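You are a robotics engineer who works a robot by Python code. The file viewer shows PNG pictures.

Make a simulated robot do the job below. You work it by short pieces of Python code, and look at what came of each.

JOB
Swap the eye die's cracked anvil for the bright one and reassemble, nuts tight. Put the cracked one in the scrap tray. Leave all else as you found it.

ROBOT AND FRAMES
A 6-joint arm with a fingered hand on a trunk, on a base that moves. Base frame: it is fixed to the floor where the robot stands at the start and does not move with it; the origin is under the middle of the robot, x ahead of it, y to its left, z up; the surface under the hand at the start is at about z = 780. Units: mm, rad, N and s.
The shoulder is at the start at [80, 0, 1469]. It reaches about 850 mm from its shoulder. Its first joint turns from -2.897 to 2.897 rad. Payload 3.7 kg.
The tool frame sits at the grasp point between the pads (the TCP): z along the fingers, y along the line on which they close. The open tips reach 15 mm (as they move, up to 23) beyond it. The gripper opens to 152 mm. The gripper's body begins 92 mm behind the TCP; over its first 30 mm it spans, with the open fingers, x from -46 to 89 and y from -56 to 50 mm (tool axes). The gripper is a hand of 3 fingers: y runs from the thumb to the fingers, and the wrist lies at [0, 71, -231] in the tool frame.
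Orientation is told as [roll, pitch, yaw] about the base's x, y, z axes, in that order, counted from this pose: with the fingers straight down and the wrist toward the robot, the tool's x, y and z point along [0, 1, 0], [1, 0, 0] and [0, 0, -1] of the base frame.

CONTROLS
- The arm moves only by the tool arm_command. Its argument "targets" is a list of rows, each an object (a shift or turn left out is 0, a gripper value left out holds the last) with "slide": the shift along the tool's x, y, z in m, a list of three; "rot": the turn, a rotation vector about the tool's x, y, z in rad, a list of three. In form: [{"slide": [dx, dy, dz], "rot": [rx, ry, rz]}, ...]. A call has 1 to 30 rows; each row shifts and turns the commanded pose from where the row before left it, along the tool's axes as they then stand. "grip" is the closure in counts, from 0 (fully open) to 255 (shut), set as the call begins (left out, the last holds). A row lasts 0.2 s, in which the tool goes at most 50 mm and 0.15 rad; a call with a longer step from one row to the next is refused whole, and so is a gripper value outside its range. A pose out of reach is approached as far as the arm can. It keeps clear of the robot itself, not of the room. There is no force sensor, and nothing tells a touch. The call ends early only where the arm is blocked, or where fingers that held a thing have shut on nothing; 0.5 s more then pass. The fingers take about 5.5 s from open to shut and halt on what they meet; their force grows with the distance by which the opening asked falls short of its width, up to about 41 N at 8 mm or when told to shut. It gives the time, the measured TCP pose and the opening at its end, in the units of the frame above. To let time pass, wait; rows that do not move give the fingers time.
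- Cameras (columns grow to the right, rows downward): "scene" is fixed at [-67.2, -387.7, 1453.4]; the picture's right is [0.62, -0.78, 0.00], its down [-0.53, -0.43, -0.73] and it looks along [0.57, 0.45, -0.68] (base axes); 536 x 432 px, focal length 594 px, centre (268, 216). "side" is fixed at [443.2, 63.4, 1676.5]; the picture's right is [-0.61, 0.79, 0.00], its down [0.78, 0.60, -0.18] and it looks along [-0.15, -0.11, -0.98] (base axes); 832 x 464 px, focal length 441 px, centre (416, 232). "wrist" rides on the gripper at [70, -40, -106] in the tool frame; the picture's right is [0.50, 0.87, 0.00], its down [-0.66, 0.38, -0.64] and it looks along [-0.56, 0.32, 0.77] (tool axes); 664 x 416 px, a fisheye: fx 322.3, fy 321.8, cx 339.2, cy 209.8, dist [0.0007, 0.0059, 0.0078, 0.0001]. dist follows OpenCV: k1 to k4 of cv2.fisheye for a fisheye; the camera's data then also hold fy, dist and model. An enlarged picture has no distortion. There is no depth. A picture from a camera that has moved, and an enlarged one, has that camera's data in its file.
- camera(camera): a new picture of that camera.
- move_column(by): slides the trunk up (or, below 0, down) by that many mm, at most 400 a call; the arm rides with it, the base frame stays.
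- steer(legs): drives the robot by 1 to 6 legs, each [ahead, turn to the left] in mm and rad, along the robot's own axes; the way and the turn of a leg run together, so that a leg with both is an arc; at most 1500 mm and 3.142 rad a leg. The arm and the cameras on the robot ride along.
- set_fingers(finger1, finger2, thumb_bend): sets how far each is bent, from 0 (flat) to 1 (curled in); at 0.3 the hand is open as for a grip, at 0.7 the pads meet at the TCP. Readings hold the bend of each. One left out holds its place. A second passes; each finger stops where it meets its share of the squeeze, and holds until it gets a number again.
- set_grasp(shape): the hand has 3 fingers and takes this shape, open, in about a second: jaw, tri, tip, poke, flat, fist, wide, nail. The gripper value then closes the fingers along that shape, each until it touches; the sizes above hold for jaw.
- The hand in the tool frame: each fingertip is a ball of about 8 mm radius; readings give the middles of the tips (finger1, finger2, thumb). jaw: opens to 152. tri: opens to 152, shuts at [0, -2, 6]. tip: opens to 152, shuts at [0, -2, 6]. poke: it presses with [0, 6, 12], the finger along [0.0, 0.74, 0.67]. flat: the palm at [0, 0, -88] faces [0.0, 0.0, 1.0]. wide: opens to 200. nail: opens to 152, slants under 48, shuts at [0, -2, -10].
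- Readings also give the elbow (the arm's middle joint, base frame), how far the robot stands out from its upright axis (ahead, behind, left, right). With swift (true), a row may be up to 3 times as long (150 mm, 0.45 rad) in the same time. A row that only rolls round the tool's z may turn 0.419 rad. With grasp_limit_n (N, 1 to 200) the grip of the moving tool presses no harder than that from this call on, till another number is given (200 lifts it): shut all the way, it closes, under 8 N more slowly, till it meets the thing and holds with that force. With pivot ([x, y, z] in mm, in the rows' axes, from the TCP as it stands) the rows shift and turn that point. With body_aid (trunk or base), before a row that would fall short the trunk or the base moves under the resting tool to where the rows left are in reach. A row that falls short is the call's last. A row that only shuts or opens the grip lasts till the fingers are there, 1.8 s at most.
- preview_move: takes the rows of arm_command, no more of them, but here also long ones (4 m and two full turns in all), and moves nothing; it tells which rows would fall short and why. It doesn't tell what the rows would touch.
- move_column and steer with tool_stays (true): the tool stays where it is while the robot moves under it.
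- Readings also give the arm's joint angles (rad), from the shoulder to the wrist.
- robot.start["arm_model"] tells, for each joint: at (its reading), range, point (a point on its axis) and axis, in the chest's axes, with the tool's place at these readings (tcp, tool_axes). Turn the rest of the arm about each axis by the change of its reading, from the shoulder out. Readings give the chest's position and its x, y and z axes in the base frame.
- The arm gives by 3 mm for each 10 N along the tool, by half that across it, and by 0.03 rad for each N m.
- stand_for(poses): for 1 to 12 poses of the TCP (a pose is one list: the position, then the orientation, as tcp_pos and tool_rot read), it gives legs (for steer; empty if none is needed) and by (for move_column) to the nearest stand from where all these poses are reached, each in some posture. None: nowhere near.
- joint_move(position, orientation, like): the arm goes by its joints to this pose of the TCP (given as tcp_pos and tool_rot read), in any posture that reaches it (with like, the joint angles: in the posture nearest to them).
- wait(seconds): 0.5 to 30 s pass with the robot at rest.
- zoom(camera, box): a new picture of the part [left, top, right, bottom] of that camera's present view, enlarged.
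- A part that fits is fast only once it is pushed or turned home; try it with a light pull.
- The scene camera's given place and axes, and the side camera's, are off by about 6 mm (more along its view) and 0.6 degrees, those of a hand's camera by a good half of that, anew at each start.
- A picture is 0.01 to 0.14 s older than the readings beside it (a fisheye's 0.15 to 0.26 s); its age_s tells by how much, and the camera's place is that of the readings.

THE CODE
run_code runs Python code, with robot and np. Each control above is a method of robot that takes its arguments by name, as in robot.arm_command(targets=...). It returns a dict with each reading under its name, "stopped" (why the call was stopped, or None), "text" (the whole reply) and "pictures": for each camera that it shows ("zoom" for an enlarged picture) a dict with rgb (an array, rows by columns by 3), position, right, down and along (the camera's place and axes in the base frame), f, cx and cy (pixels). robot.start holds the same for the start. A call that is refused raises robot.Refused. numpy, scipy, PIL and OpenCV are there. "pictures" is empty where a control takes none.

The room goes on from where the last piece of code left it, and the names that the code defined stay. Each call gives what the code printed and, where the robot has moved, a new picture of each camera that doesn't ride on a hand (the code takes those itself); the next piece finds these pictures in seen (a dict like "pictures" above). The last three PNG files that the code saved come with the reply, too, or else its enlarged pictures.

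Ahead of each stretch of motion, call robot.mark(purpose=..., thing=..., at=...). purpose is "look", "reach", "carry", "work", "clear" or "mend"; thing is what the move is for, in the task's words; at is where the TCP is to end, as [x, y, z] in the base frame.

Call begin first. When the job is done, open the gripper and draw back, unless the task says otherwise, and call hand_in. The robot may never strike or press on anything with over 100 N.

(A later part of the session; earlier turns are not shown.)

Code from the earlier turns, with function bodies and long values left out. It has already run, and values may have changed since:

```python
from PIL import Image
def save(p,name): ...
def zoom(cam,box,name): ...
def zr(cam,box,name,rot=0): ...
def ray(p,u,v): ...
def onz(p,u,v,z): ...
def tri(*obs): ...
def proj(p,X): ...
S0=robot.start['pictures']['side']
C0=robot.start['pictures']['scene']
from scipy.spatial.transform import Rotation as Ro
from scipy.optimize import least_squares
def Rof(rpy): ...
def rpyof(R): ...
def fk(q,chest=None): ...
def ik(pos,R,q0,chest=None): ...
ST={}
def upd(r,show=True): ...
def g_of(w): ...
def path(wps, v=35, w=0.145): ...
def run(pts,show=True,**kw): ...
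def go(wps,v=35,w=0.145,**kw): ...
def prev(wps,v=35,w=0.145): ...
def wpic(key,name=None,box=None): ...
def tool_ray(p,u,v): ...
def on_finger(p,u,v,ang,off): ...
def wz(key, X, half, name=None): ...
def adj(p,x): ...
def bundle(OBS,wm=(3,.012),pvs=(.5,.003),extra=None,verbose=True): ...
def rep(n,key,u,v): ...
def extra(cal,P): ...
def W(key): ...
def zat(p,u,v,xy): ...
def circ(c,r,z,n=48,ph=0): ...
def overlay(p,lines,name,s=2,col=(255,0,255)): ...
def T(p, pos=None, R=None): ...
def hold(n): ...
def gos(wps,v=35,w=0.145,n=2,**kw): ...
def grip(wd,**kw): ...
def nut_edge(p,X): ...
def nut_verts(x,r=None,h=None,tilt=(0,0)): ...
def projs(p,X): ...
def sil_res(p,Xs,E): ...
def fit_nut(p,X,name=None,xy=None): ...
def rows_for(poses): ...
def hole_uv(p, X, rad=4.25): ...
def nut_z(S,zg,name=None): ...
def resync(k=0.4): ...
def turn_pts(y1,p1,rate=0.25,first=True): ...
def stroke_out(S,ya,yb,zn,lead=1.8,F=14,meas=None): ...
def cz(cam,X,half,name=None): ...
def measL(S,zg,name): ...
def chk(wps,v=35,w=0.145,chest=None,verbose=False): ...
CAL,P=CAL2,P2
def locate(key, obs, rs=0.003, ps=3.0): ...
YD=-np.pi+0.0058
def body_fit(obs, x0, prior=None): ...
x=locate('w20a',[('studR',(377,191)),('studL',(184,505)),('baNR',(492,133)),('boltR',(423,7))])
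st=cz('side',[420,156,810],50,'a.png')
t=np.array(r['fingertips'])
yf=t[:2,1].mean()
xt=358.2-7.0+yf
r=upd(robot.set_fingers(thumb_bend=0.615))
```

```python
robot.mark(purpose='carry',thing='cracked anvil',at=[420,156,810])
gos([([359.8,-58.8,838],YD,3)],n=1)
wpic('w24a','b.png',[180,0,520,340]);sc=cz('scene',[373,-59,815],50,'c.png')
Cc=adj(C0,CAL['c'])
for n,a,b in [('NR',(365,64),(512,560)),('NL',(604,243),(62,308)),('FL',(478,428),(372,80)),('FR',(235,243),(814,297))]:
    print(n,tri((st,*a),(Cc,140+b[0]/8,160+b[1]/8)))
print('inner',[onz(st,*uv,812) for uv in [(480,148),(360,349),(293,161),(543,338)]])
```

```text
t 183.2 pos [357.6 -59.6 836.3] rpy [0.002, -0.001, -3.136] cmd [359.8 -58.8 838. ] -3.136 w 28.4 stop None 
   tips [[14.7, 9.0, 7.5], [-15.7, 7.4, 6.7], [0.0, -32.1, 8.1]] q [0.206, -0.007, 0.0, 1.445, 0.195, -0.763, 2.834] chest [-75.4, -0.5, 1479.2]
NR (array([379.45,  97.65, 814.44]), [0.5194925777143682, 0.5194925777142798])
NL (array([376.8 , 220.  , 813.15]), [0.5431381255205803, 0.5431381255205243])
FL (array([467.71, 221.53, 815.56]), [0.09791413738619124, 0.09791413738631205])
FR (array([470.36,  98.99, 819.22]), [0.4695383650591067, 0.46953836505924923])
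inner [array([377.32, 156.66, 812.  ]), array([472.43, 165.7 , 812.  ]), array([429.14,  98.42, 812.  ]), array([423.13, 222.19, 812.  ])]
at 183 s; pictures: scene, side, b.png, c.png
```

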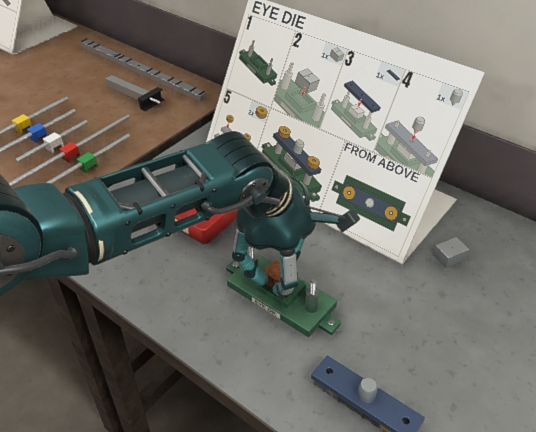

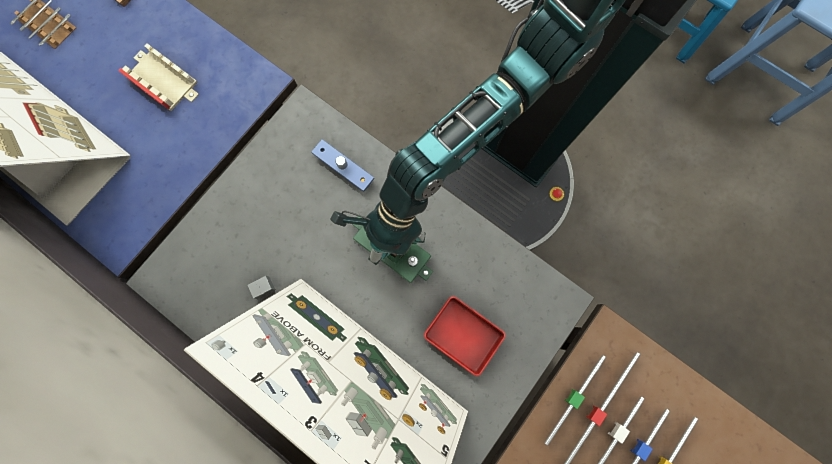

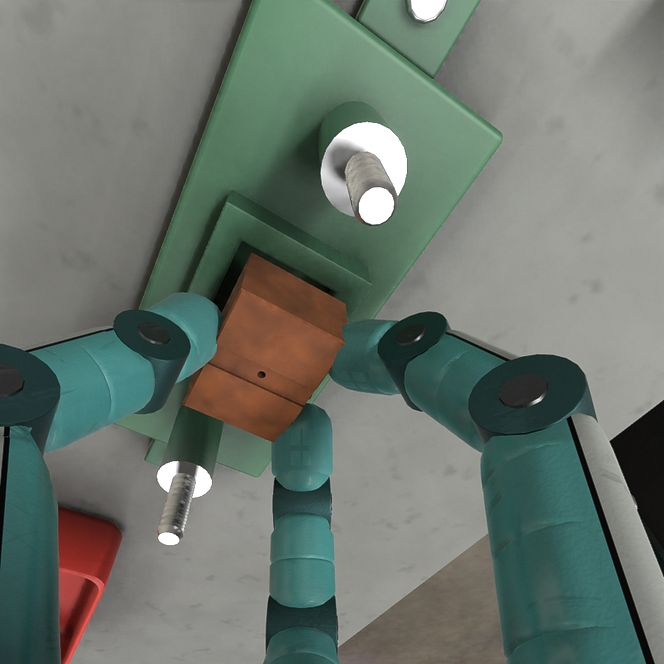

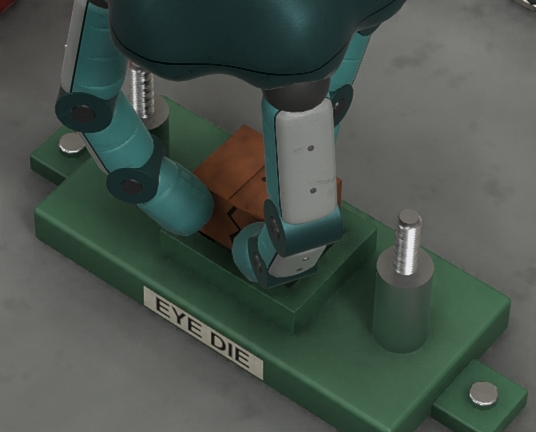

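```python
wps=[([359.8,-58.8,888],YD,17),([385,20,892],-2.65),([425,140,870],-2.15),([429,155,845],-2.09,16),([429,155,818],-2.09,10),([429,155,811],-2.09,3.6)]
if chk(wps)>0:
    gos(wps,n=1)
    wpic('w25','a.png');sc=cz('scene',[425,160,815],60,'c.png')
    sd5=cz('side',[373,-59,808],26,'b.png');sc5=cz('scene',[373,-59,808],36)
```

```text
margin 0.118 end q [-0.24  0.45  0.    0.67  0.76 -0.75  1.86]
t 187.1 pos [427.3 155.6 812.7] rpy [0.002, 0.0, -2.089] cmd [429. 155. 811.] -2.09 w 28.3 stop None 
   tips [[14.7, 9.0, 7.5], [-15.2, 9.3, 5.5], [0.0, -32.1, 8.1]] q [-0.239, 0.426, 0.0, 0.719, 0.735, -0.768, 1.883] chest [-75.2, -0.2, 1479.2]
at 187 s; pictures: scene, side, a.png, c.png, b.png
```

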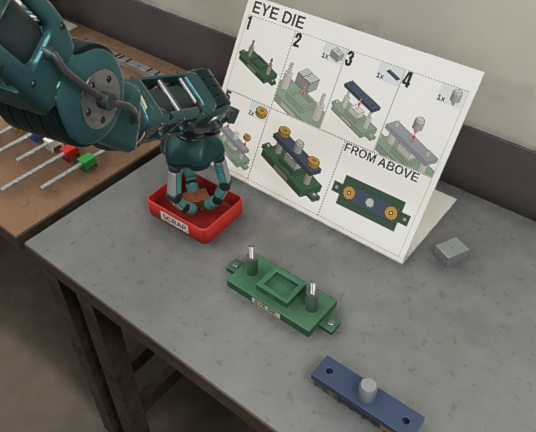

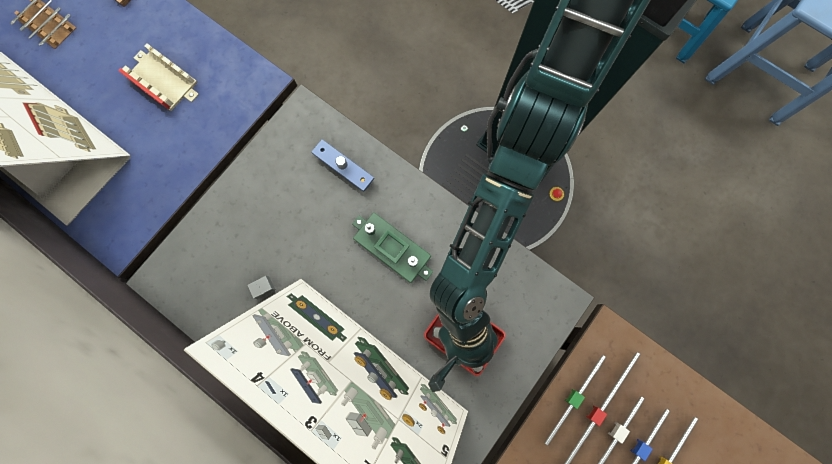

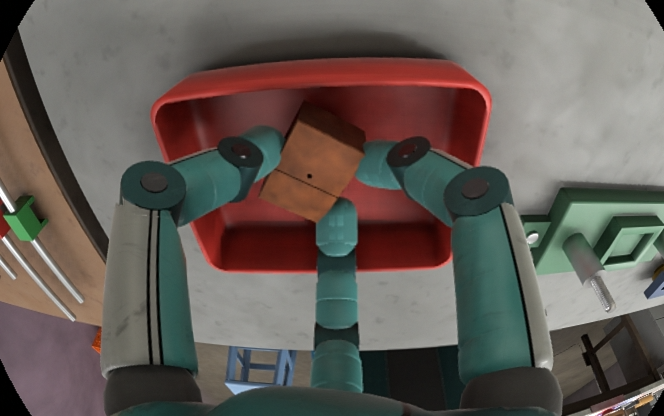

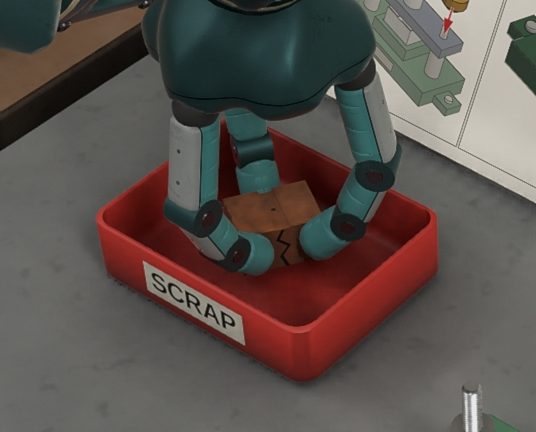

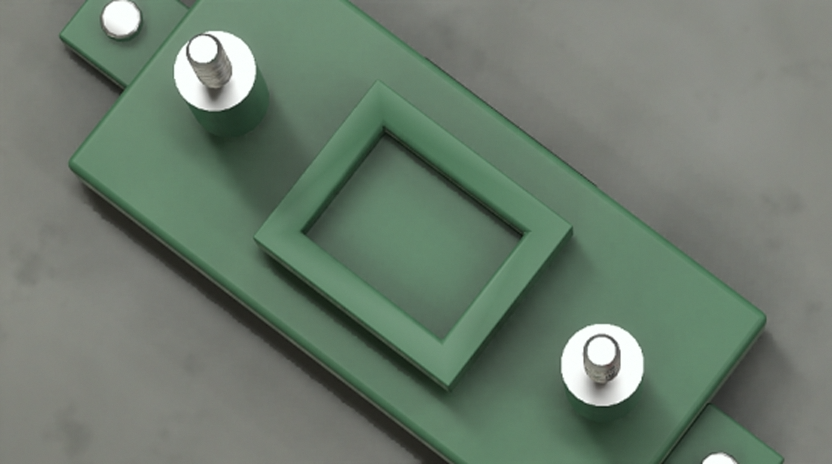

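```python
robot.mark(purpose='clear',thing='cracked anvil',at=[427,152,860])
r=upd(robot.set_fingers(thumb_bend=0.525))
c1=adj(zr('scene',[375,185,485,285],'a.png'),CAL['c']);c2=adj(zr('scene',[440,45,510,115],'b.png'),CAL['c'])
s1=adj(zr('side',[170,265,320,365],'c.png'),CAL['s'])
```

```text
t 188.3 pos [427.7 155.3 813. ] rpy [0.004, 0.002, -2.089] cmd [429. 155. 811.] -2.09 w 38.7 stop None 
   tips [[8.5, 4.2, 3.9], [-14.4, 8.0, 6.7], [-0.1, -48.3, 7.6]] q [-0.239, 0.428, 0.0, 0.717, 0.738, -0.766, 1.878] chest [-75.8, -0.5, 1479.2]
at 188 s; pictures: scene, side, a.png, b.png, c.png
```

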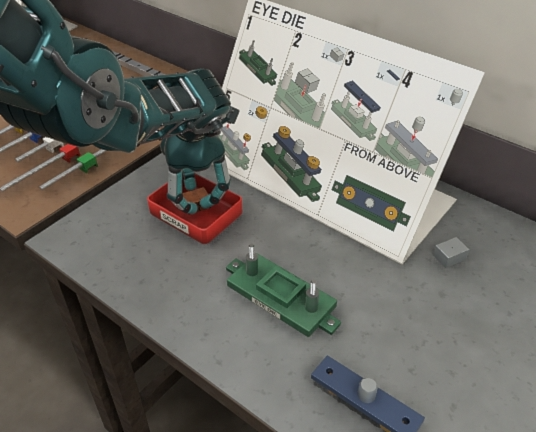

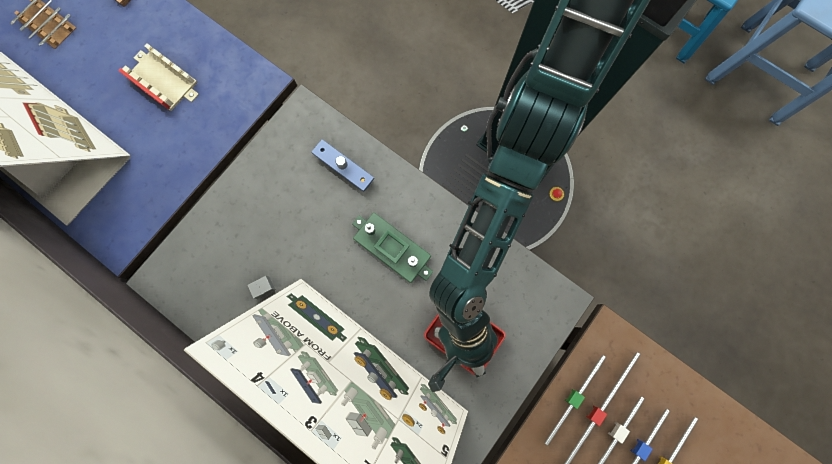

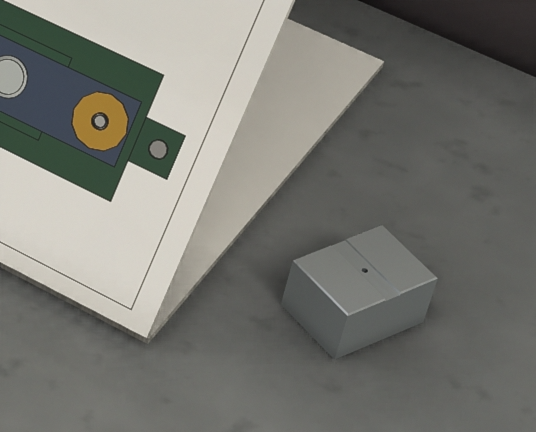

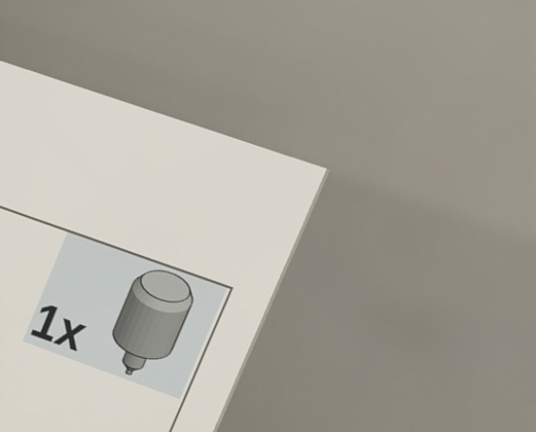

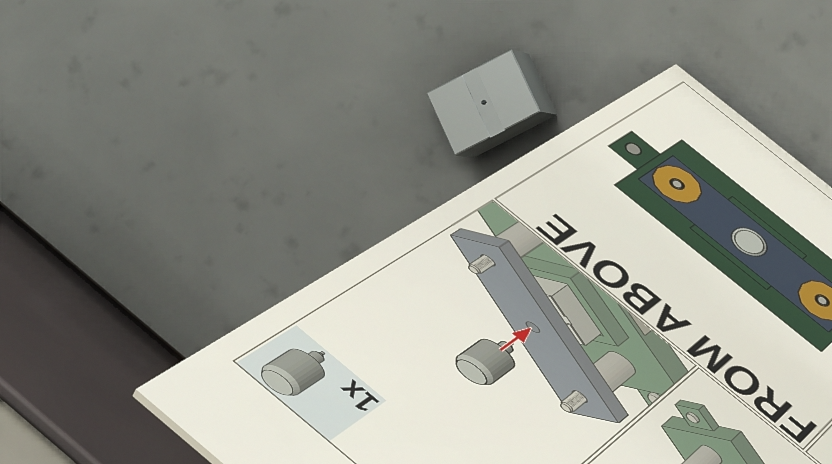

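```python
print(ST['r']['text'])
BR=tri((c1,148,339),(s1,676,65));TR=tri((c2,327,169),(s1,138,388));print(BR,TR)
print('foot corner',onz(c1,384,62,785))
for a,b in [((365,270),(483.5,102.5)),((293,261),(542,112)),((348,317),(513,50)),((437,279),(428,93)),((383,225),(456,155))]: print(tri((c1,*a),(s1,*b)))
wpic('w26','a.png');sc=cz('scene',[425,160,815],60,'c.png')
```

```text
clock: 188.3
tcp_pos: [427.7, 155.3, 813.0]
tool_rot: [0.004, 0.002, -2.089]
grip_width: 38.7
shape: fingers
bend: [0.7, 0.66, 0.51]
fingertips: [[8.5, 4.2, 3.9], [-14.4, 8.0, 6.7], [-0.1, -48.3, 7.6]]
joint angles: [-0.239, 0.428, 0.0, 0.717, 0.738, -0.766, 1.878]
elbow: [173.9, 41.6, 1183.3]
trunk travel left (down, up): [-839.0, 1.0]
robot x, y, heading: [-76.9, -0.9, 0.003]
stands out: [611.0, 268.0, 304.0, 304.0]
chest position: [-75.8, -0.5, 1479.2]
chest axes: [[1.0, 0.0, 0.0001], [0.0, 1.0, 0.0001], [-0.0001, -0.0001, 1.0]]
(array([ 536.48, -165.43,  785.73]), [0.16352429376460645, 0.16352429376484345]) (array([ 684.19, -163.48, 1044.73]), [0.4331278030415433, 0.43312780304141363])
foot corner [ 726.41 -163.96  785.  ]
(array([ 596.81, -214.89,  804.43]), [0.10527235270707393, 0.10527235270704349])
(array([ 584.79, -192.84,  804.22]), [0.21584360985627146, 0.21584360985649456])
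(array([ 572.57, -220.16,  803.93]), [0.19748877094782274, 0.19748877094789666])
(array([ 608.37, -236.42,  804.57]), [0.06919816918669897, 0.06919816918686028])
(array([ 620.71, -209.65,  804.83]), [0.29124871375229344, 0.29124871375223316])
at 188 s; pictures: a.png, c.png
```

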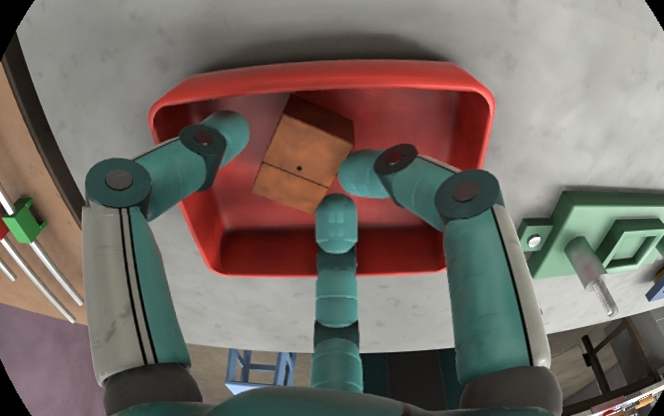

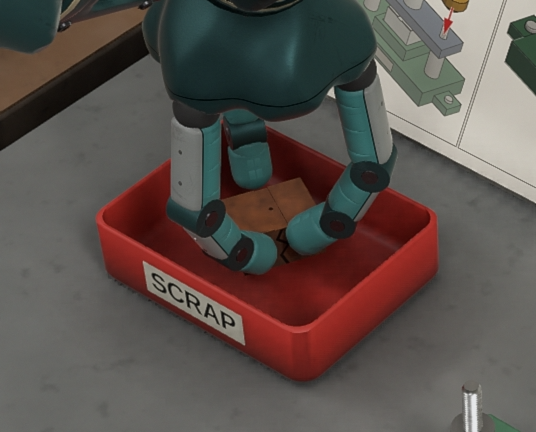

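```python
AC=np.array([596.7,-214.8]);AA=np.radians(-24.75)
ea=np.array([np.cos(AA),np.sin(AA)]);en=np.array([-ea[1],ea[0]])
YA=AA+np.pi/2-np.pi;G=AC-14*en
print(YA,G)
print(robot.stand_for(poses=[[*map(float,G),806,0,0,float(YA)],[*map(float,G+30*ea),840,0,0,float(YA)]])['text'])
for fw in (80,110,130):
    for dn in (150,180,210,240,270):
        ch=ST['ch']+[fw,0,-dn];out=[]
        for X in ([*G,806],[*(G+25*ea),832],[600,-262,870]):
            q,e=ik(np.array(X,float),Rof([0,0,YA]),[.5,.7,0,.8,.7,-1.5,1.3],ch);out.append((round(q[3],2),round(q[5],2),round(e,1)))
        print(fw,dn,np.array(out).tolist())
q=zr('side',[400,90,620,270],'a.png')
```

```text
-2.002765316663493 [ 590.84 -227.51]
legs: [[0.0, -0.321], [237.2, 0.0], [0.0, 0.321]]
by: -200.0
80 150 [[0.24, -1.31, 16.1], [0.24, -1.32, 23.3], [0.24, -1.43, 14.0]]
80 180 [[0.24, -1.38, 7.0], [0.24, -1.39, 15.1], [0.24, -1.49, 7.1]]
80 210 [[0.39, -1.51, 0.0], [0.24, -1.45, 8.0], [0.24, -1.55, 1.2]]
80 240 [[0.65, -1.66, 0.0], [0.24, -1.51, 1.8], [0.51, -1.72, 0.0]]
80 270 [[0.78, -1.75, 0.0], [0.5, -1.67, 0.0], [0.64, -1.81, 0.0]]
110 150 [[0.24, -1.38, 0.9], [0.24, -1.39, 7.7], [0.39, -1.56, 0.0]]
110 180 [[0.64, -1.59, 0.0], [0.34, -1.5, 0.0], [0.64, -1.71, 0.0]]
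110 210 [[0.82, -1.7, 0.0], [0.63, -1.66, 0.0], [0.78, -1.8, 0.0]]
110 240 [[0.94, -1.79, 0.0], [0.77, -1.76, 0.0], [0.87, -1.88, 0.0]]
110 270 [[1.03, -1.87, 0.0], [0.87, -1.84, 0.0], [0.94, -1.95, 0.0]]
130 150 [[0.66, -1.57, 0.0], [0.45, -1.52, 0.0], [0.71, -1.71, 0.0]]
130 180 [[0.84, -1.68, 0.0], [0.7, -1.66, 0.0], [0.85, -1.8, 0.0]]
130 210 [[0.97, -1.78, 0.0], [0.84, -1.76, 0.0], [0.95, -1.88, 0.0]]
130 240 [[1.08, -1.86, 0.0], [0.95, -1.84, 0.0], [1.02, -1.95, 0.0]]
130 270 [[1.16, -1.93, 0.0], [1.03, -1.91, 0.0], [1.08, -2.02, 0.0]]
at 188 s; pictures: scene, side, a.png
```

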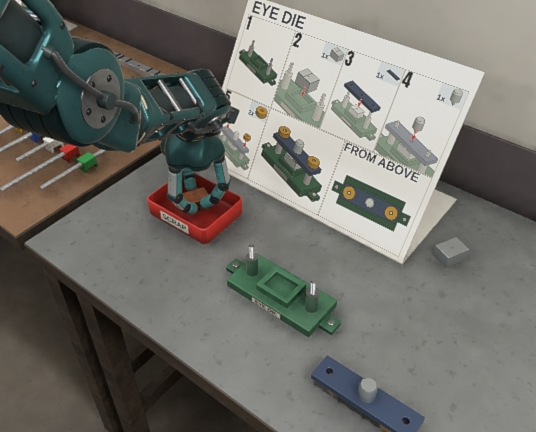

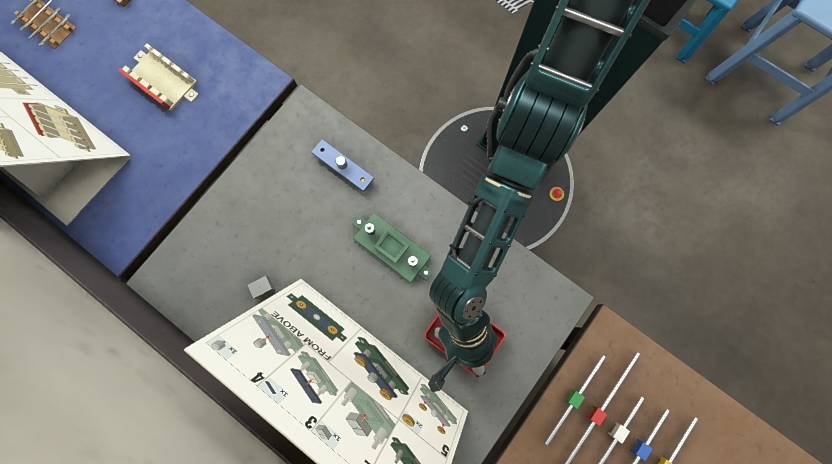

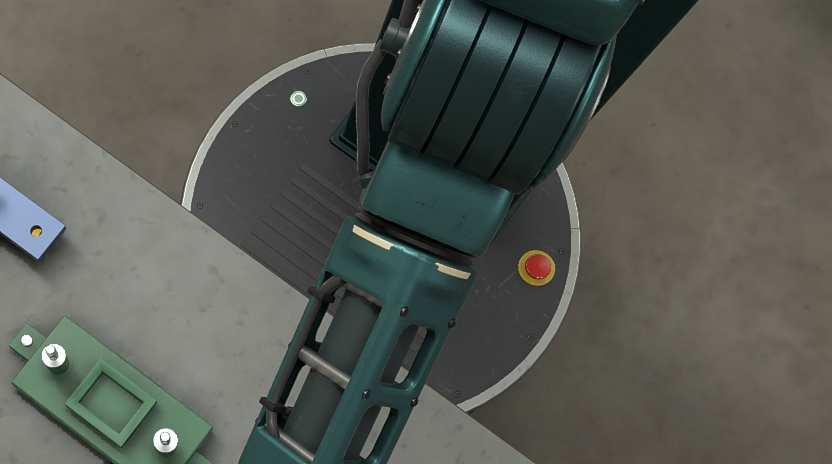

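```python
print('leg',[onz(Cc,*uv,745) for uv in [(45,268),(62,282),(88,296)]])
wps=[([426.5,152,835],-2.09,12),([425,150,870],-2.09,30),([405,60,950],-2.06,45),([415,-110,1020],-2.03,45),([485,-262,1070],YA,40)]
if chk(wps)>0:
    prev(wps)
    r=upd(robot.set_fingers(finger1=0.662,finger2=0.662,thumb_bend=0.525))
    robot.mark(purpose='reach',thing='bright anvil',at=[*G,806])
    go(wps)
```

```text
leg [array([204.91, 287.84, 745.  ]), array([203.85, 242.47, 745.  ]), array([211.5 , 188.41, 745.  ])]
margin 0.116 end q [ 0.63  0.92  0.    0.79  0.7  -1.8   1.51]
every row is in reach
fingertips at the last pose, as now bent (base frame): [[490.0, -270.0, 1067.0], [468.0, -264.0, 1065.0], [504.0, -219.0, 1064.0]]
t 189.3 pos [427.8 155.5 813. ] rpy [0.004, 0.002, -2.089] cmd [429. 155. 811.] -2.09 w 38.0 stop None 
   tips [[14.1, 7.8, 6.1], [-14.4, 8.0, 6.7], [0.2, -43.7, 6.0]] q [-0.239, 0.428, 0.0, 0.716, 0.738, -0.766, 1.878] chest [-75.6, -0.3, 1479.2]
t 193.5 pos [ 483.9 -264.9 1072.9] rpy [-0.005, 0.0, -2.008] cmd [ 485. -262. 1070.] -2.003 w 37.4 stop None 
   tips [[14.1, 7.8, 6.1], [-14.4, 8.0, 6.7], [0.2, -43.7, 6.0]] q [0.63, 0.918, 0.0, 0.796, 0.705, -1.81, 1.518] chest [-76.0, -0.2, 1479.2]
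at 194 s; pictures: scene, side
```

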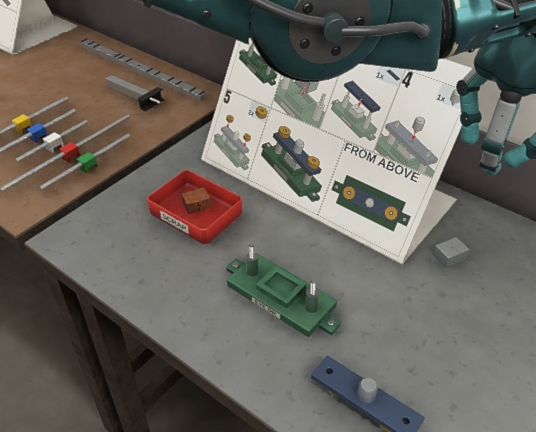

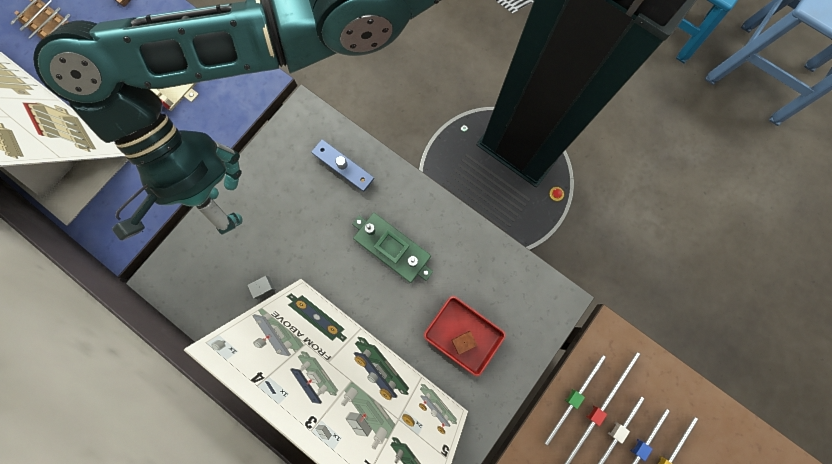

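```python
cl=adj(zr('scene',[10,225,230,432],'a.png'),CAL['c'])
Image.fromarray((255*(cl['rgb']/255.)**0.55).astype(np.uint8)).save('a.png')
Ss=adj(S0,CAL['s'])
for z in (150,200,250,300):
    A=np.array([onz(Ss,*uv,z)[:2] for uv in [(419.5,168),(438,128),(490,107),(570,170),(573.5,192),(560,228),(529,248)]])
    s=least_squares(lambda c:np.linalg.norm(A-c[:2],axis=1)-c[2],[0,0,300]);print(z,s.x)
print('corner',onz(Cc,25,243,782.5),onz(Ss,593,295,782.5))
for uv in [(45,268),(97,431),(62,282),(108,431),(80,296),(123,431)]:
    o,d=ray(Cc,*uv);print(uv,[(x,round(o[1]+d[1]/d[0]*(x-o[0]))) for x in (210,220,240,260)])
```

```text
150 [-103.82  -10.55  279.11]
200 [-85.79  -8.   269.98]
250 [-67.76  -5.45 260.86]
300 [-49.73  -2.89 251.73]
corner [202.65 321.16 782.5 ] [201.72 319.25 782.5 ]
(45, 268) [(210, 300), (220, 325), (240, 375), (260, 424)]
(97, 431) [(210, 354), (220, 381), (240, 435), (260, 488)]
(62, 282) [(210, 257), (220, 280), (240, 326), (260, 373)]
(108, 431) [(210, 294), (220, 318), (240, 367), (260, 416)]
(80, 296) [(210, 211), (220, 233), (240, 276), (260, 319)]
(123, 431) [(210, 221), (220, 243), (240, 287), (260, 331)]
at 194 s; pictures: a.png
```

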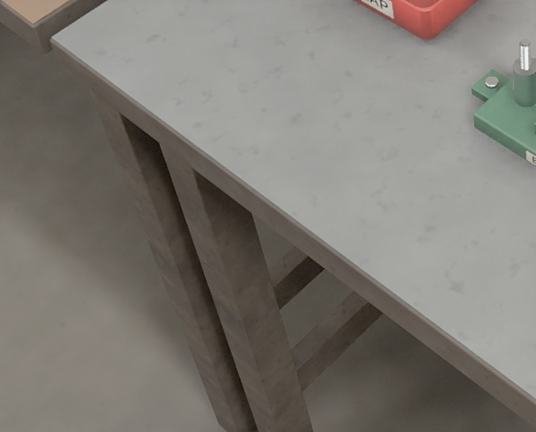

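```python
for uv in [(160,140),(195,172),(254,213)]:
    o,d=ray(cl,*uv);print(uv,[(x,round(o[1]+d[1]/d[0]*(x-o[0]))) for x in (210,220,240,260,280)])
r=upd(robot.steer(legs=[[115,0]]))
if not r['stopped'] and abs(ST['p'][1]+265)<12:
    r=upd(robot.move_column(by=-200))
    r=upd(robot.wait(seconds=0.5));print(r['text'])
    ST['cp']=ST['p'].copy()
    wpic('w27','a.png');wz('w27a',[*AC,800],70,'b.png')
```

```text
(160, 140) [(210, 218), (220, 240), (240, 284), (260, 327), (280, 371)]
(195, 172) [(210, 180), (220, 200), (240, 241), (260, 282), (280, 323)]
(254, 213) [(210, 112), (220, 130), (240, 166), (260, 202), (280, 238)]
t 195.4 pos [ 596.9 -263.1 1071.6] rpy [-0.005, -0.001, -2.006] cmd [ 485. -262. 1070.] -2.003 w 37.4 stop None 
   tips [[14.1, 7.8, 6.1], [-14.4, 8.0, 6.7], [0.2, -43.7, 6.0]] q [0.63, 0.916, 0.0, 0.799, 0.703, -1.812, 1.518] chest [39.3, -0.2, 1479.4]
t 198.4 pos [ 598.7 -263.3  873. ] rpy [-0.005, -0.001, -2.006] cmd [ 485. -262. 1070.] -2.003 w 37.4 stop None 
   tips [[14.1, 7.8, 6.1], [-14.4, 8.0, 6.7], [0.2, -43.7, 6.0]] q [0.632, 0.918, 0.0, 0.801, 0.705, -1.813, 1.52] chest [40.4, -0.6, 1277.6]
t 198.9 pos [ 598.1 -263.7  870.5] rpy [-0.005, -0.001, -2.006] cmd [ 485. -262. 1070.] -2.003 w 37.4 stop None 
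   tips [[14.1, 7.8, 6.1], [-14.4, 8.0, 6.7], [0.2, -43.7, 6.0]] q [0.63, 0.916, 0.0, 0.803, 0.705, -1.813, 1.52] chest [40.6, -0.7, 1277.5]
clock: 198.9
tcp_pos: [598.1, -263.7, 870.5]
tool_rot: [-0.005, -0.001, -2.006]
grip_width: 37.4
shape: fingers
bend: [0.66, 0.66, 0.52]
fingertips: [[14.1, 7.8, 6.1], [-14.4, 8.0, 6.7], [0.2, -43.7, 6.0]]
joint angles: [0.63, 0.916, 0.0, 0.803, 0.705, -1.813, 1.52]
elbow: [355.6, -171.5, 1099.4]
trunk travel left (down, up): [-639.0, 201.0]
robot x, y, heading: [41.2, -1.8, -0.0]
stands out: [668.0, 268.0, 304.0, 390.0]
chest position: [40.6, -0.7, 1277.5]
chest axes: [[1.0, 0.001, 0.0], [-0.001, 1.0, 0.0001], [0.0, -0.0001, 1.0]]
at 199 s; pictures: scene, side, a.png, b.png
```

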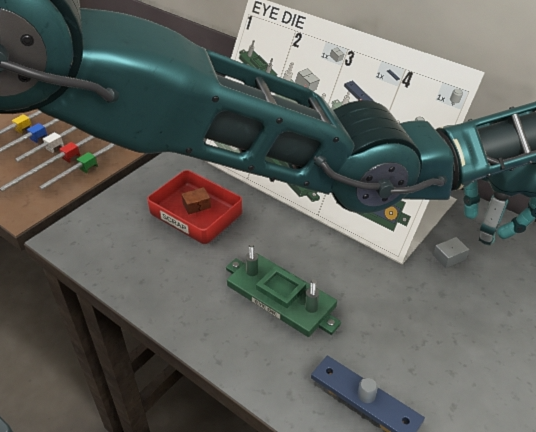

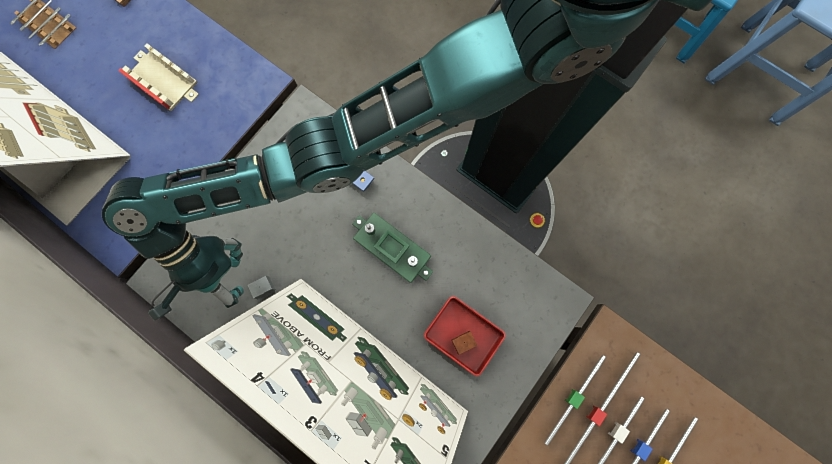

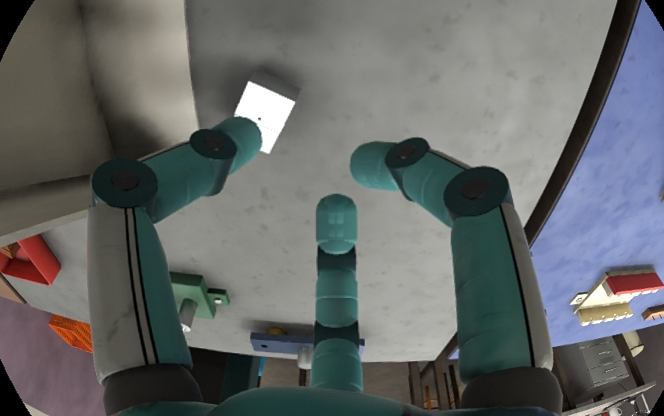

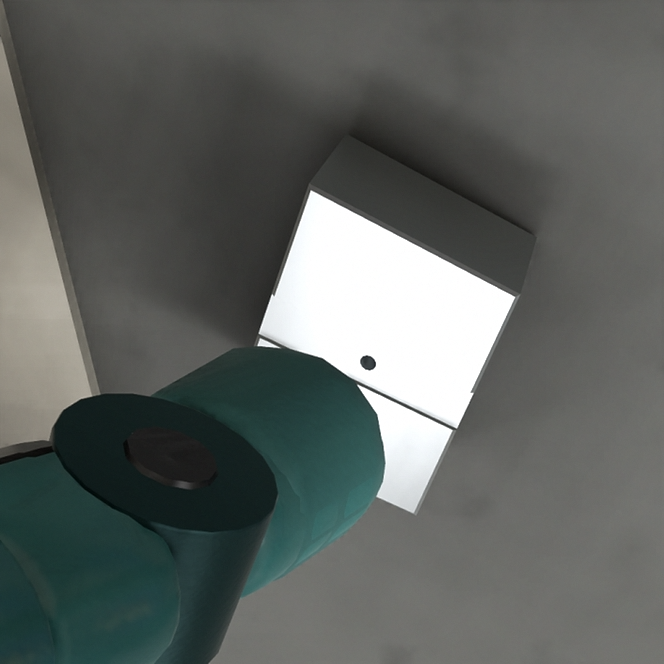

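```python
AW,AL,AH=14.95,19.85,22.8
ANM={'FR':(AW,-AL,-.7),'NR':(-AW,-AL,-.7),'NL':(-AW,AL,-.7),'FL':(AW,AL,-.7),'FRb':(AW,-AL,-AH),'NRb':(-AW,-AL,-AH),'FLb':(AW,AL,-AH),'NLb':(-AW,AL,-AH),'h':(0,0,-.7)}
c=T('w27a')
b=body_fit([(c,ANM[k],uv) for k,uv in [('FR',(308,185)),('NR',(521,294)),('NL',(417,515)),('FRb',(349,134)),('NRb',(537,236)),('h',(368,363))]],[*AC,805,0,0,AA+np.pi/2],prior=[9,9,9,.002,.002,1])
print(onz(c,368,363,804.3),AA+np.pi/2)
def run(pts,show=True,tilt=None,**kw):
    # tilt: small rotation vector (tool axes) blended in over the rows
    t0=ST.get('tv',np.zeros(3));t1=t0 if tilt is None else np.array(tilt,float);r=None
    nb=max(1,min(len(pts)-2,12))
    tv=[t0+(t1-t0)*min(1,(i+1)/nb) for i in range(len(pts))]
    for i in range(0,len(pts),30):
        part=pts[i:i+30]
        poses=[(p,Rof([0,0,y])@Ro.from_rotvec(t).as_matrix()) for (p,y),t in zip(part,tv[i:i+30])]
        r=robot.arm_command(targets=rows_for(poses),**kw)
        ST['cp'],ST['cR'],ST['cy'],ST['tv']=poses[-1][0].copy(),poses[-1][1],part[-1][1],tv[i:i+30][-1]
        upd(r,show)
        if r['stopped']: print('STOPPED',r['text']);break
    return r
A2=onz(c,368,363,804.3)[:2];G=A2-17.5*en
wps=[([*(G+20*ea-4*en),842],YA,16),([*(G+12*ea),824],YA,11)]
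if chk(wps)>0 and np.linalg.norm(A2-AC)<6:
    gos(wps,tilt=[0.04,0,0])
    wpic('w28','a.png');wpic('w28a','b.png',[215,55,415,235]);cz('scene',[600,-200,860],75,'c.png')
```

```text
body [ 596.8  -218.19  803.86] [-0.0016, 0.0004, 1.1494] rms 0.99
[ 597.41 -218.43  804.3 ] 1.1388273369263
margin 0.22 end q [ 0.59  0.85  0.    0.76  0.69 -1.7   1.47]
t 200.4 pos [ 601.4 -238.2  825.7] rpy [-0.007, 0.036, -2.004] cmd [ 600.98 -239.35  824.  ] -2.003 w 37.4 stop None 
   tips [[14.1, 7.8, 6.1], [-14.4, 8.0, 6.7], [0.2, -43.7, 6.0]] q [0.606, 0.873, 0.0, 0.705, 0.728, -1.695, 1.452] chest [40.7, -0.6, 1277.5]
at 200 s; pictures: scene, side, a.png, b.png, c.png
```

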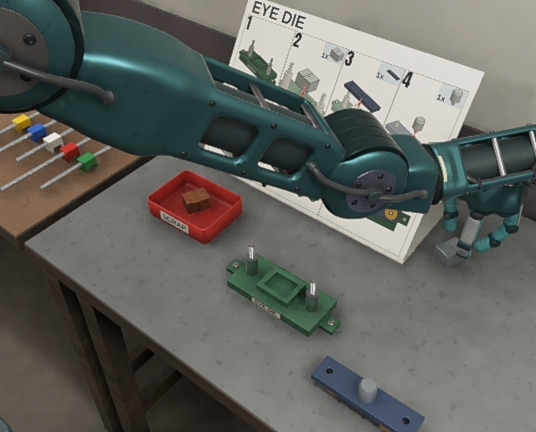

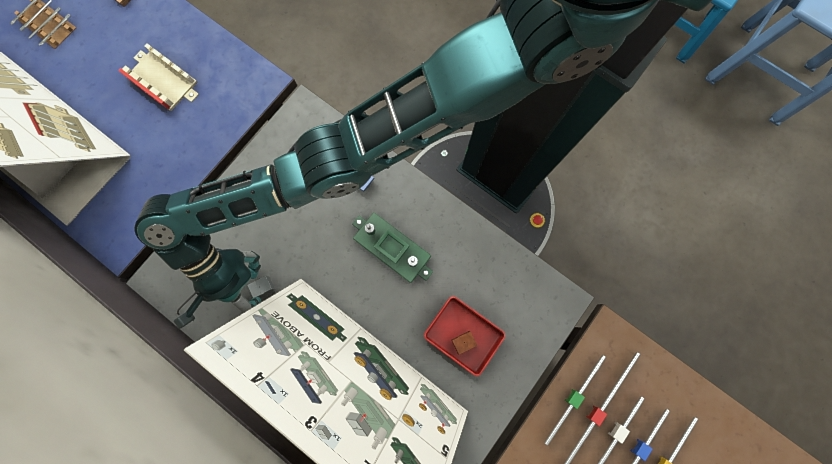

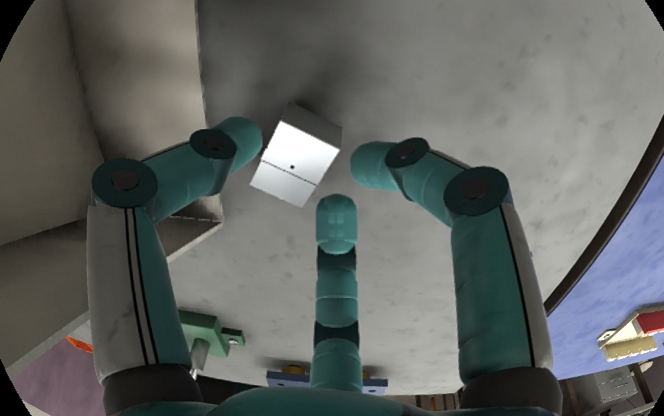

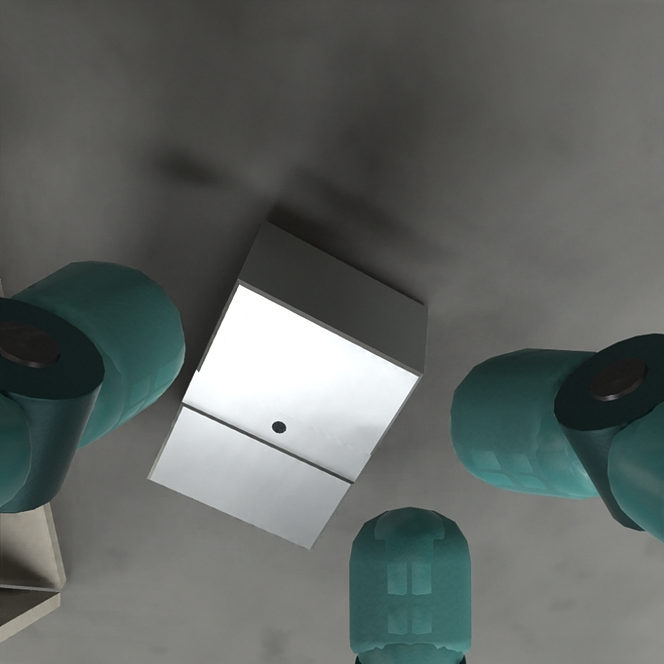

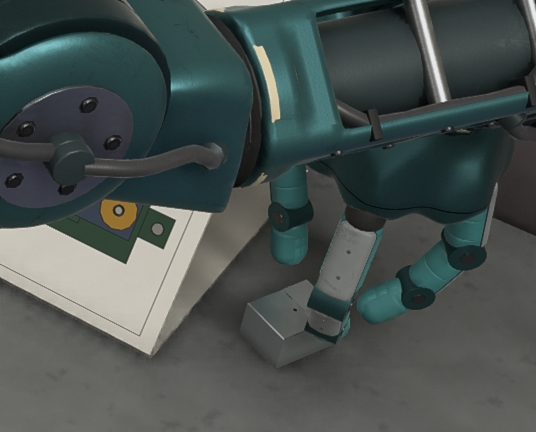

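```python
c=T('w28a')
b=body_fit([(c,ANM[k],uv) for k,uv in [('FR',(237,279.5)),('NR',(423,375)),('NL',(311,550)),('FL',(147,479)),('FRb',(265,219)),('NRb',(427,307)),('h',(279,427.5))]],[*AC,805,0,0,AA+np.pi/2],prior=[9,9,9,.002,.002,1])
print('sheet corner',onz(c,62,593,785.7),'foot edge',onz(c,50,505,785))
ST['cp']=ST['p'].copy()
A2=b[:2];ya=b[5]-np.pi+(ST['cy']-ST['rpy'][2]);zt=b[2]
print(ya,zt)
if np.linalg.norm(A2-AC)<6 and abs(zt-804.8)<2.5:
    zg=(zt+804.8)/2+0.3
    gos([([*(A2-17.5*en+5*ea),816],ya,6),([*(A2-17.5*en),zg+3],ya,5),([*(A2-15.0*en),zg],ya,2.5)],n=1,grasp_limit_n=14)
    wpic('w29a','a.png',[215,55,415,235])
    r=upd(robot.set_fingers(thumb_bend=0.60));print(r['bend'])
    wpic('w30a','b.png',[215,55,415,235]);cz('scene',[600,-200,860],75,'c.png')
```

```text
body [ 597.39 -217.47  805.71] [-0.0016, -0.0007, 1.1499] rms 0.95
sheet corner [ 539.32 -168.44  785.7 ] foot edge [ 562.02 -169.35  785.  ]
-1.990505128089037 805.7099148234711
t 202.1 pos [ 590.9 -230.8  805. ] rpy [-0.007, 0.037, -1.998] cmd [ 591.11 -231.09  805.55] -1.991 w 37.4 stop None 
   tips [[14.1, 7.8, 6.1], [-14.4, 8.0, 6.7], [0.2, -43.7, 6.0]] q [0.607, 0.815, 0.0, 0.745, 0.724, -1.689, 1.435] chest [40.7, -0.6, 1277.5]
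t 203.3 pos [ 590.3 -230.7  805.4] rpy [-0.006, 0.041, -1.996] cmd [ 591.11 -231.09  805.55] -1.991 w 29.2 stop None 
   tips [[16.0, 7.6, 7.1], [-14.8, 8.4, 6.6], [0.7, -33.2, 8.2]] q [0.607, 0.815, 0.0, 0.747, 0.728, -1.691, 1.435] chest [40.5, -0.3, 1277.5]
[0.65, 0.65, 0.59]
at 203 s; pictures: scene, side, a.png, b.png, c.png
```

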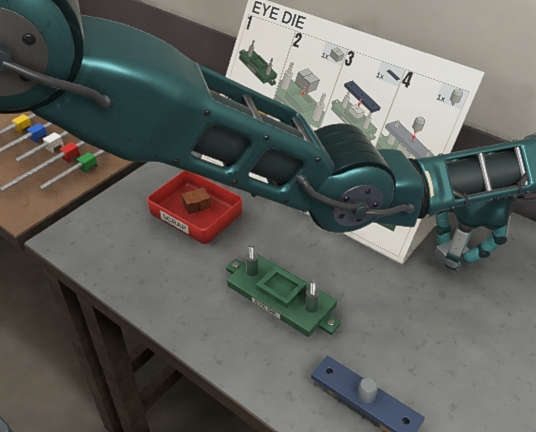

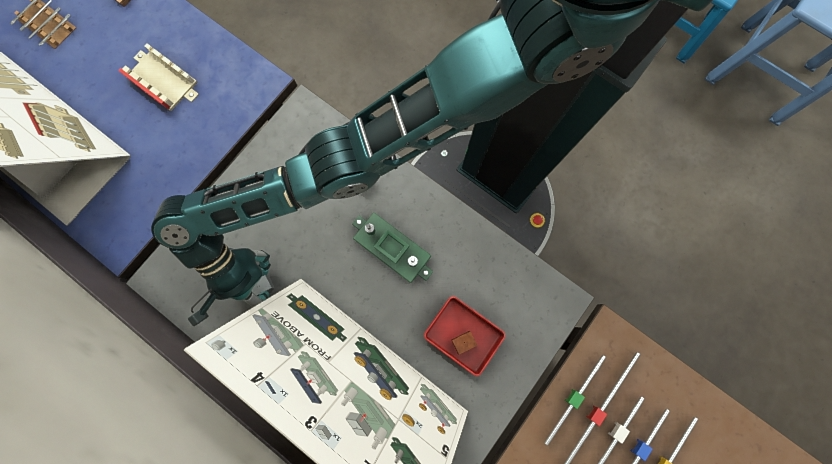

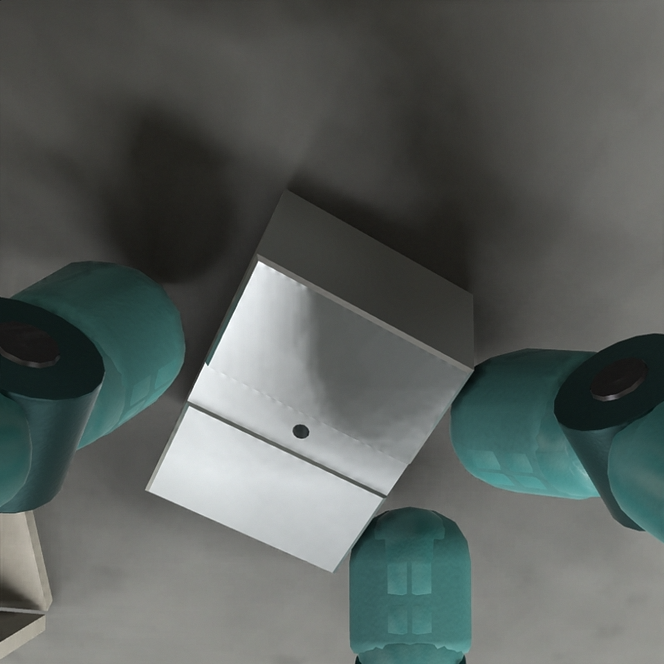

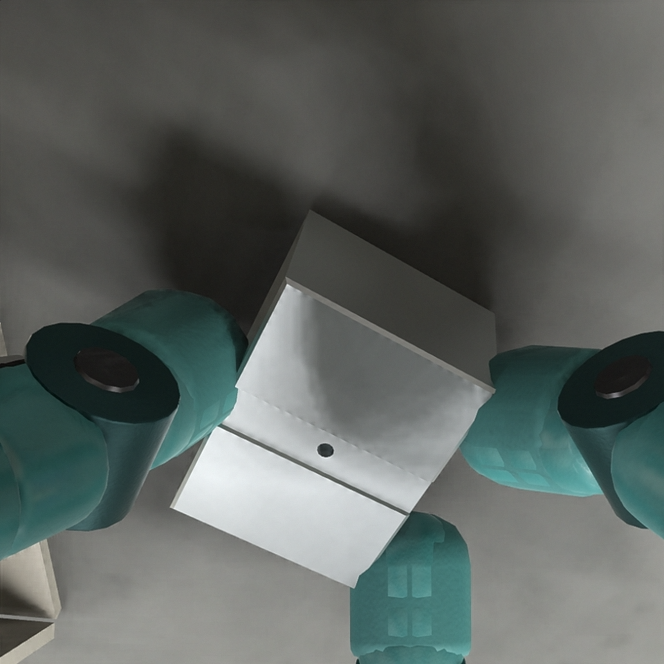

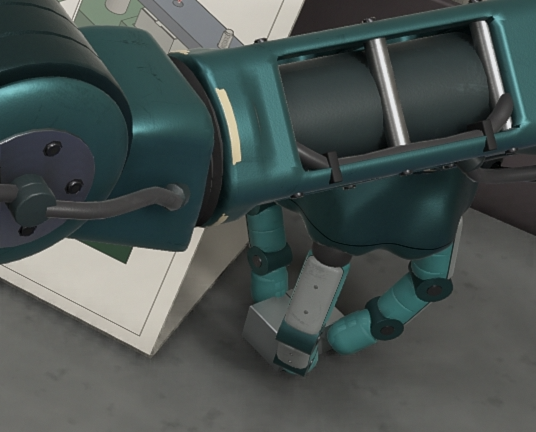

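```python
robot.mark(purpose='carry',thing='bright anvil',at=[360,-59,824])
p0=ST['cp'].copy()
wps=[(p0+[0,-1.5,8],ya,4),(p0+[0,-20,22],ya,13),([580,-268,840],ya,22)]
if chk(wps)>0:
    gos(wps,n=1)
    wpic('w31a','b.png',[215,55,415,235])
```

```text
margin 0.208 end q [ 0.66  0.85  0.    0.82  0.7  -1.8   1.45]
t 205.1 pos [ 579.5 -268.8  839.3] rpy [-0.007, 0.037, -1.995] cmd [ 580. -268.  840.] -1.991 w 29.0 stop None 
   tips [[16.0, 7.6, 7.1], [-15.1, 7.5, 8.0], [0.7, -33.2, 8.2]] q [0.674, 0.867, 0.0, 0.771, 0.728, -1.791, 1.435] chest [40.3, 0.2, 1279.7]
at 205 s; pictures: scene, side, b.png
```

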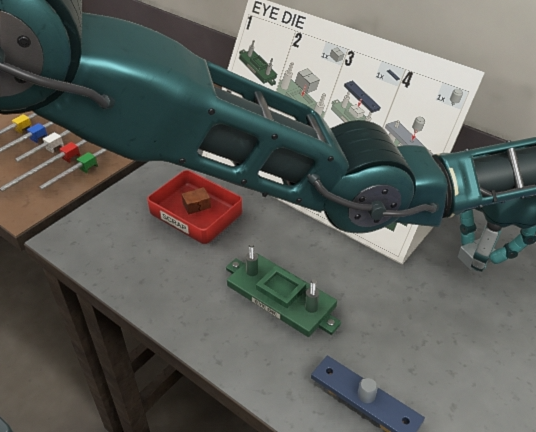

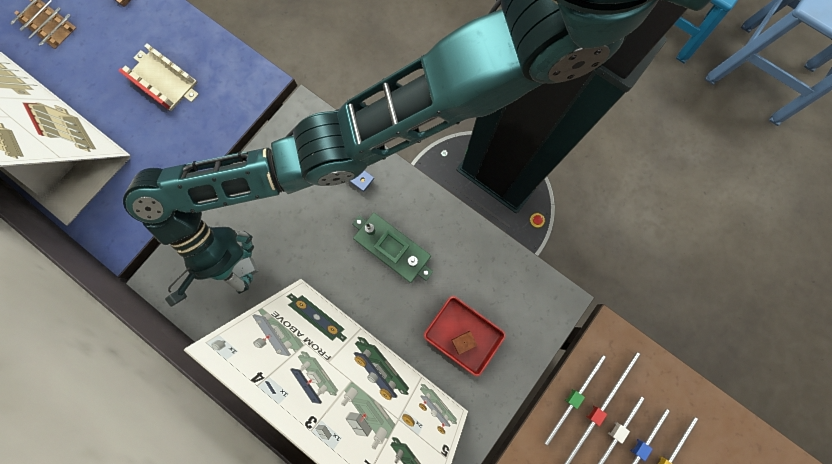

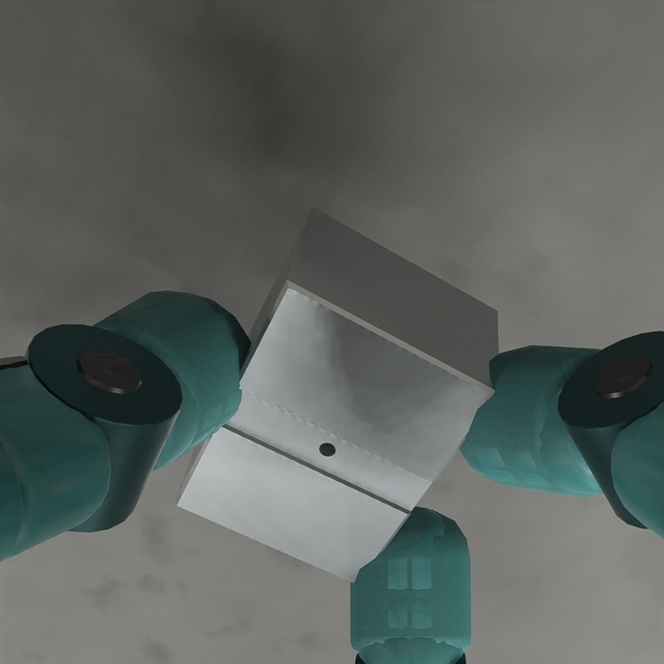

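```python
r=upd(robot.move_column(by=199))
r=upd(robot.steer(legs=[[-116,0]]))
r=upd(robot.wait(seconds=0.5));print(r['text'])
ST['cp']=ST['p'].copy()
wpic('w32a','b.png',[215,55,415,235])
```

```text
t 208.1 pos [ 580.5 -266.2 1037.2] rpy [-0.008, 0.035, -1.996] cmd [ 580. -268.  840.] -1.991 w 29.0 stop None 
   tips [[16.0, 7.6, 7.1], [-15.1, 7.5, 8.0], [0.7, -33.2, 8.2]] q [0.672, 0.873, 0.0, 0.759, 0.724, -1.785, 1.431] chest [41.2, 0.0, 1477.4]
t 209.9 pos [ 463.5 -269.5 1037.4] rpy [-0.008, 0.035, -1.997] cmd [ 580. -268.  840.] -1.991 w 29.0 stop None 
   tips [[16.0, 7.6, 7.1], [-15.1, 7.5, 8.0], [0.7, -33.2, 8.2]] q [0.674, 0.869, 0.0, 0.768, 0.726, -1.789, 1.435] chest [-73.1, -0.8, 1477.3]
t 210.4 pos [ 462.  -269.1 1038.2] rpy [-0.007, 0.038, -2.0] cmd [ 580. -268.  840.] -1.991 w 29.0 stop None 
   tips [[16.0, 7.6, 7.1], [-15.1, 7.5, 8.0], [0.7, -33.2, 8.2]] q [0.674, 0.869, 0.0, 0.768, 0.726, -1.789, 1.435] chest [-76.2, 0.3, 1476.5]
clock: 210.4
tcp_pos: [462.0, -269.1, 1038.2]
tool_rot: [-0.007, 0.038, -2.0]
grip_width: 29.0
shape: fingers
bend: [0.65, 0.65, 0.59]
fingertips: [[16.0, 7.6, 7.1], [-15.1, 7.5, 8.0], [0.7, -33.2, 8.2]]
joint angles: [0.674, 0.869, 0.0, 0.768, 0.726, -1.789, 1.435]
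elbow: [227.2, -178.3, 1284.1]
trunk travel left (down, up): [-838.0, 2.0]
robot x, y, heading: [-74.4, 3.4, -0.004]
stands out: [646.0, 268.0, 304.0, 403.0]
chest position: [-76.2, 0.3, 1476.5]
chest axes: [[1.0, -0.0007, 0.0005], [0.0007, 1.0, 0.0002], [-0.0005, -0.0002, 1.0]]
at 210 s; pictures: scene, side, b.png
```

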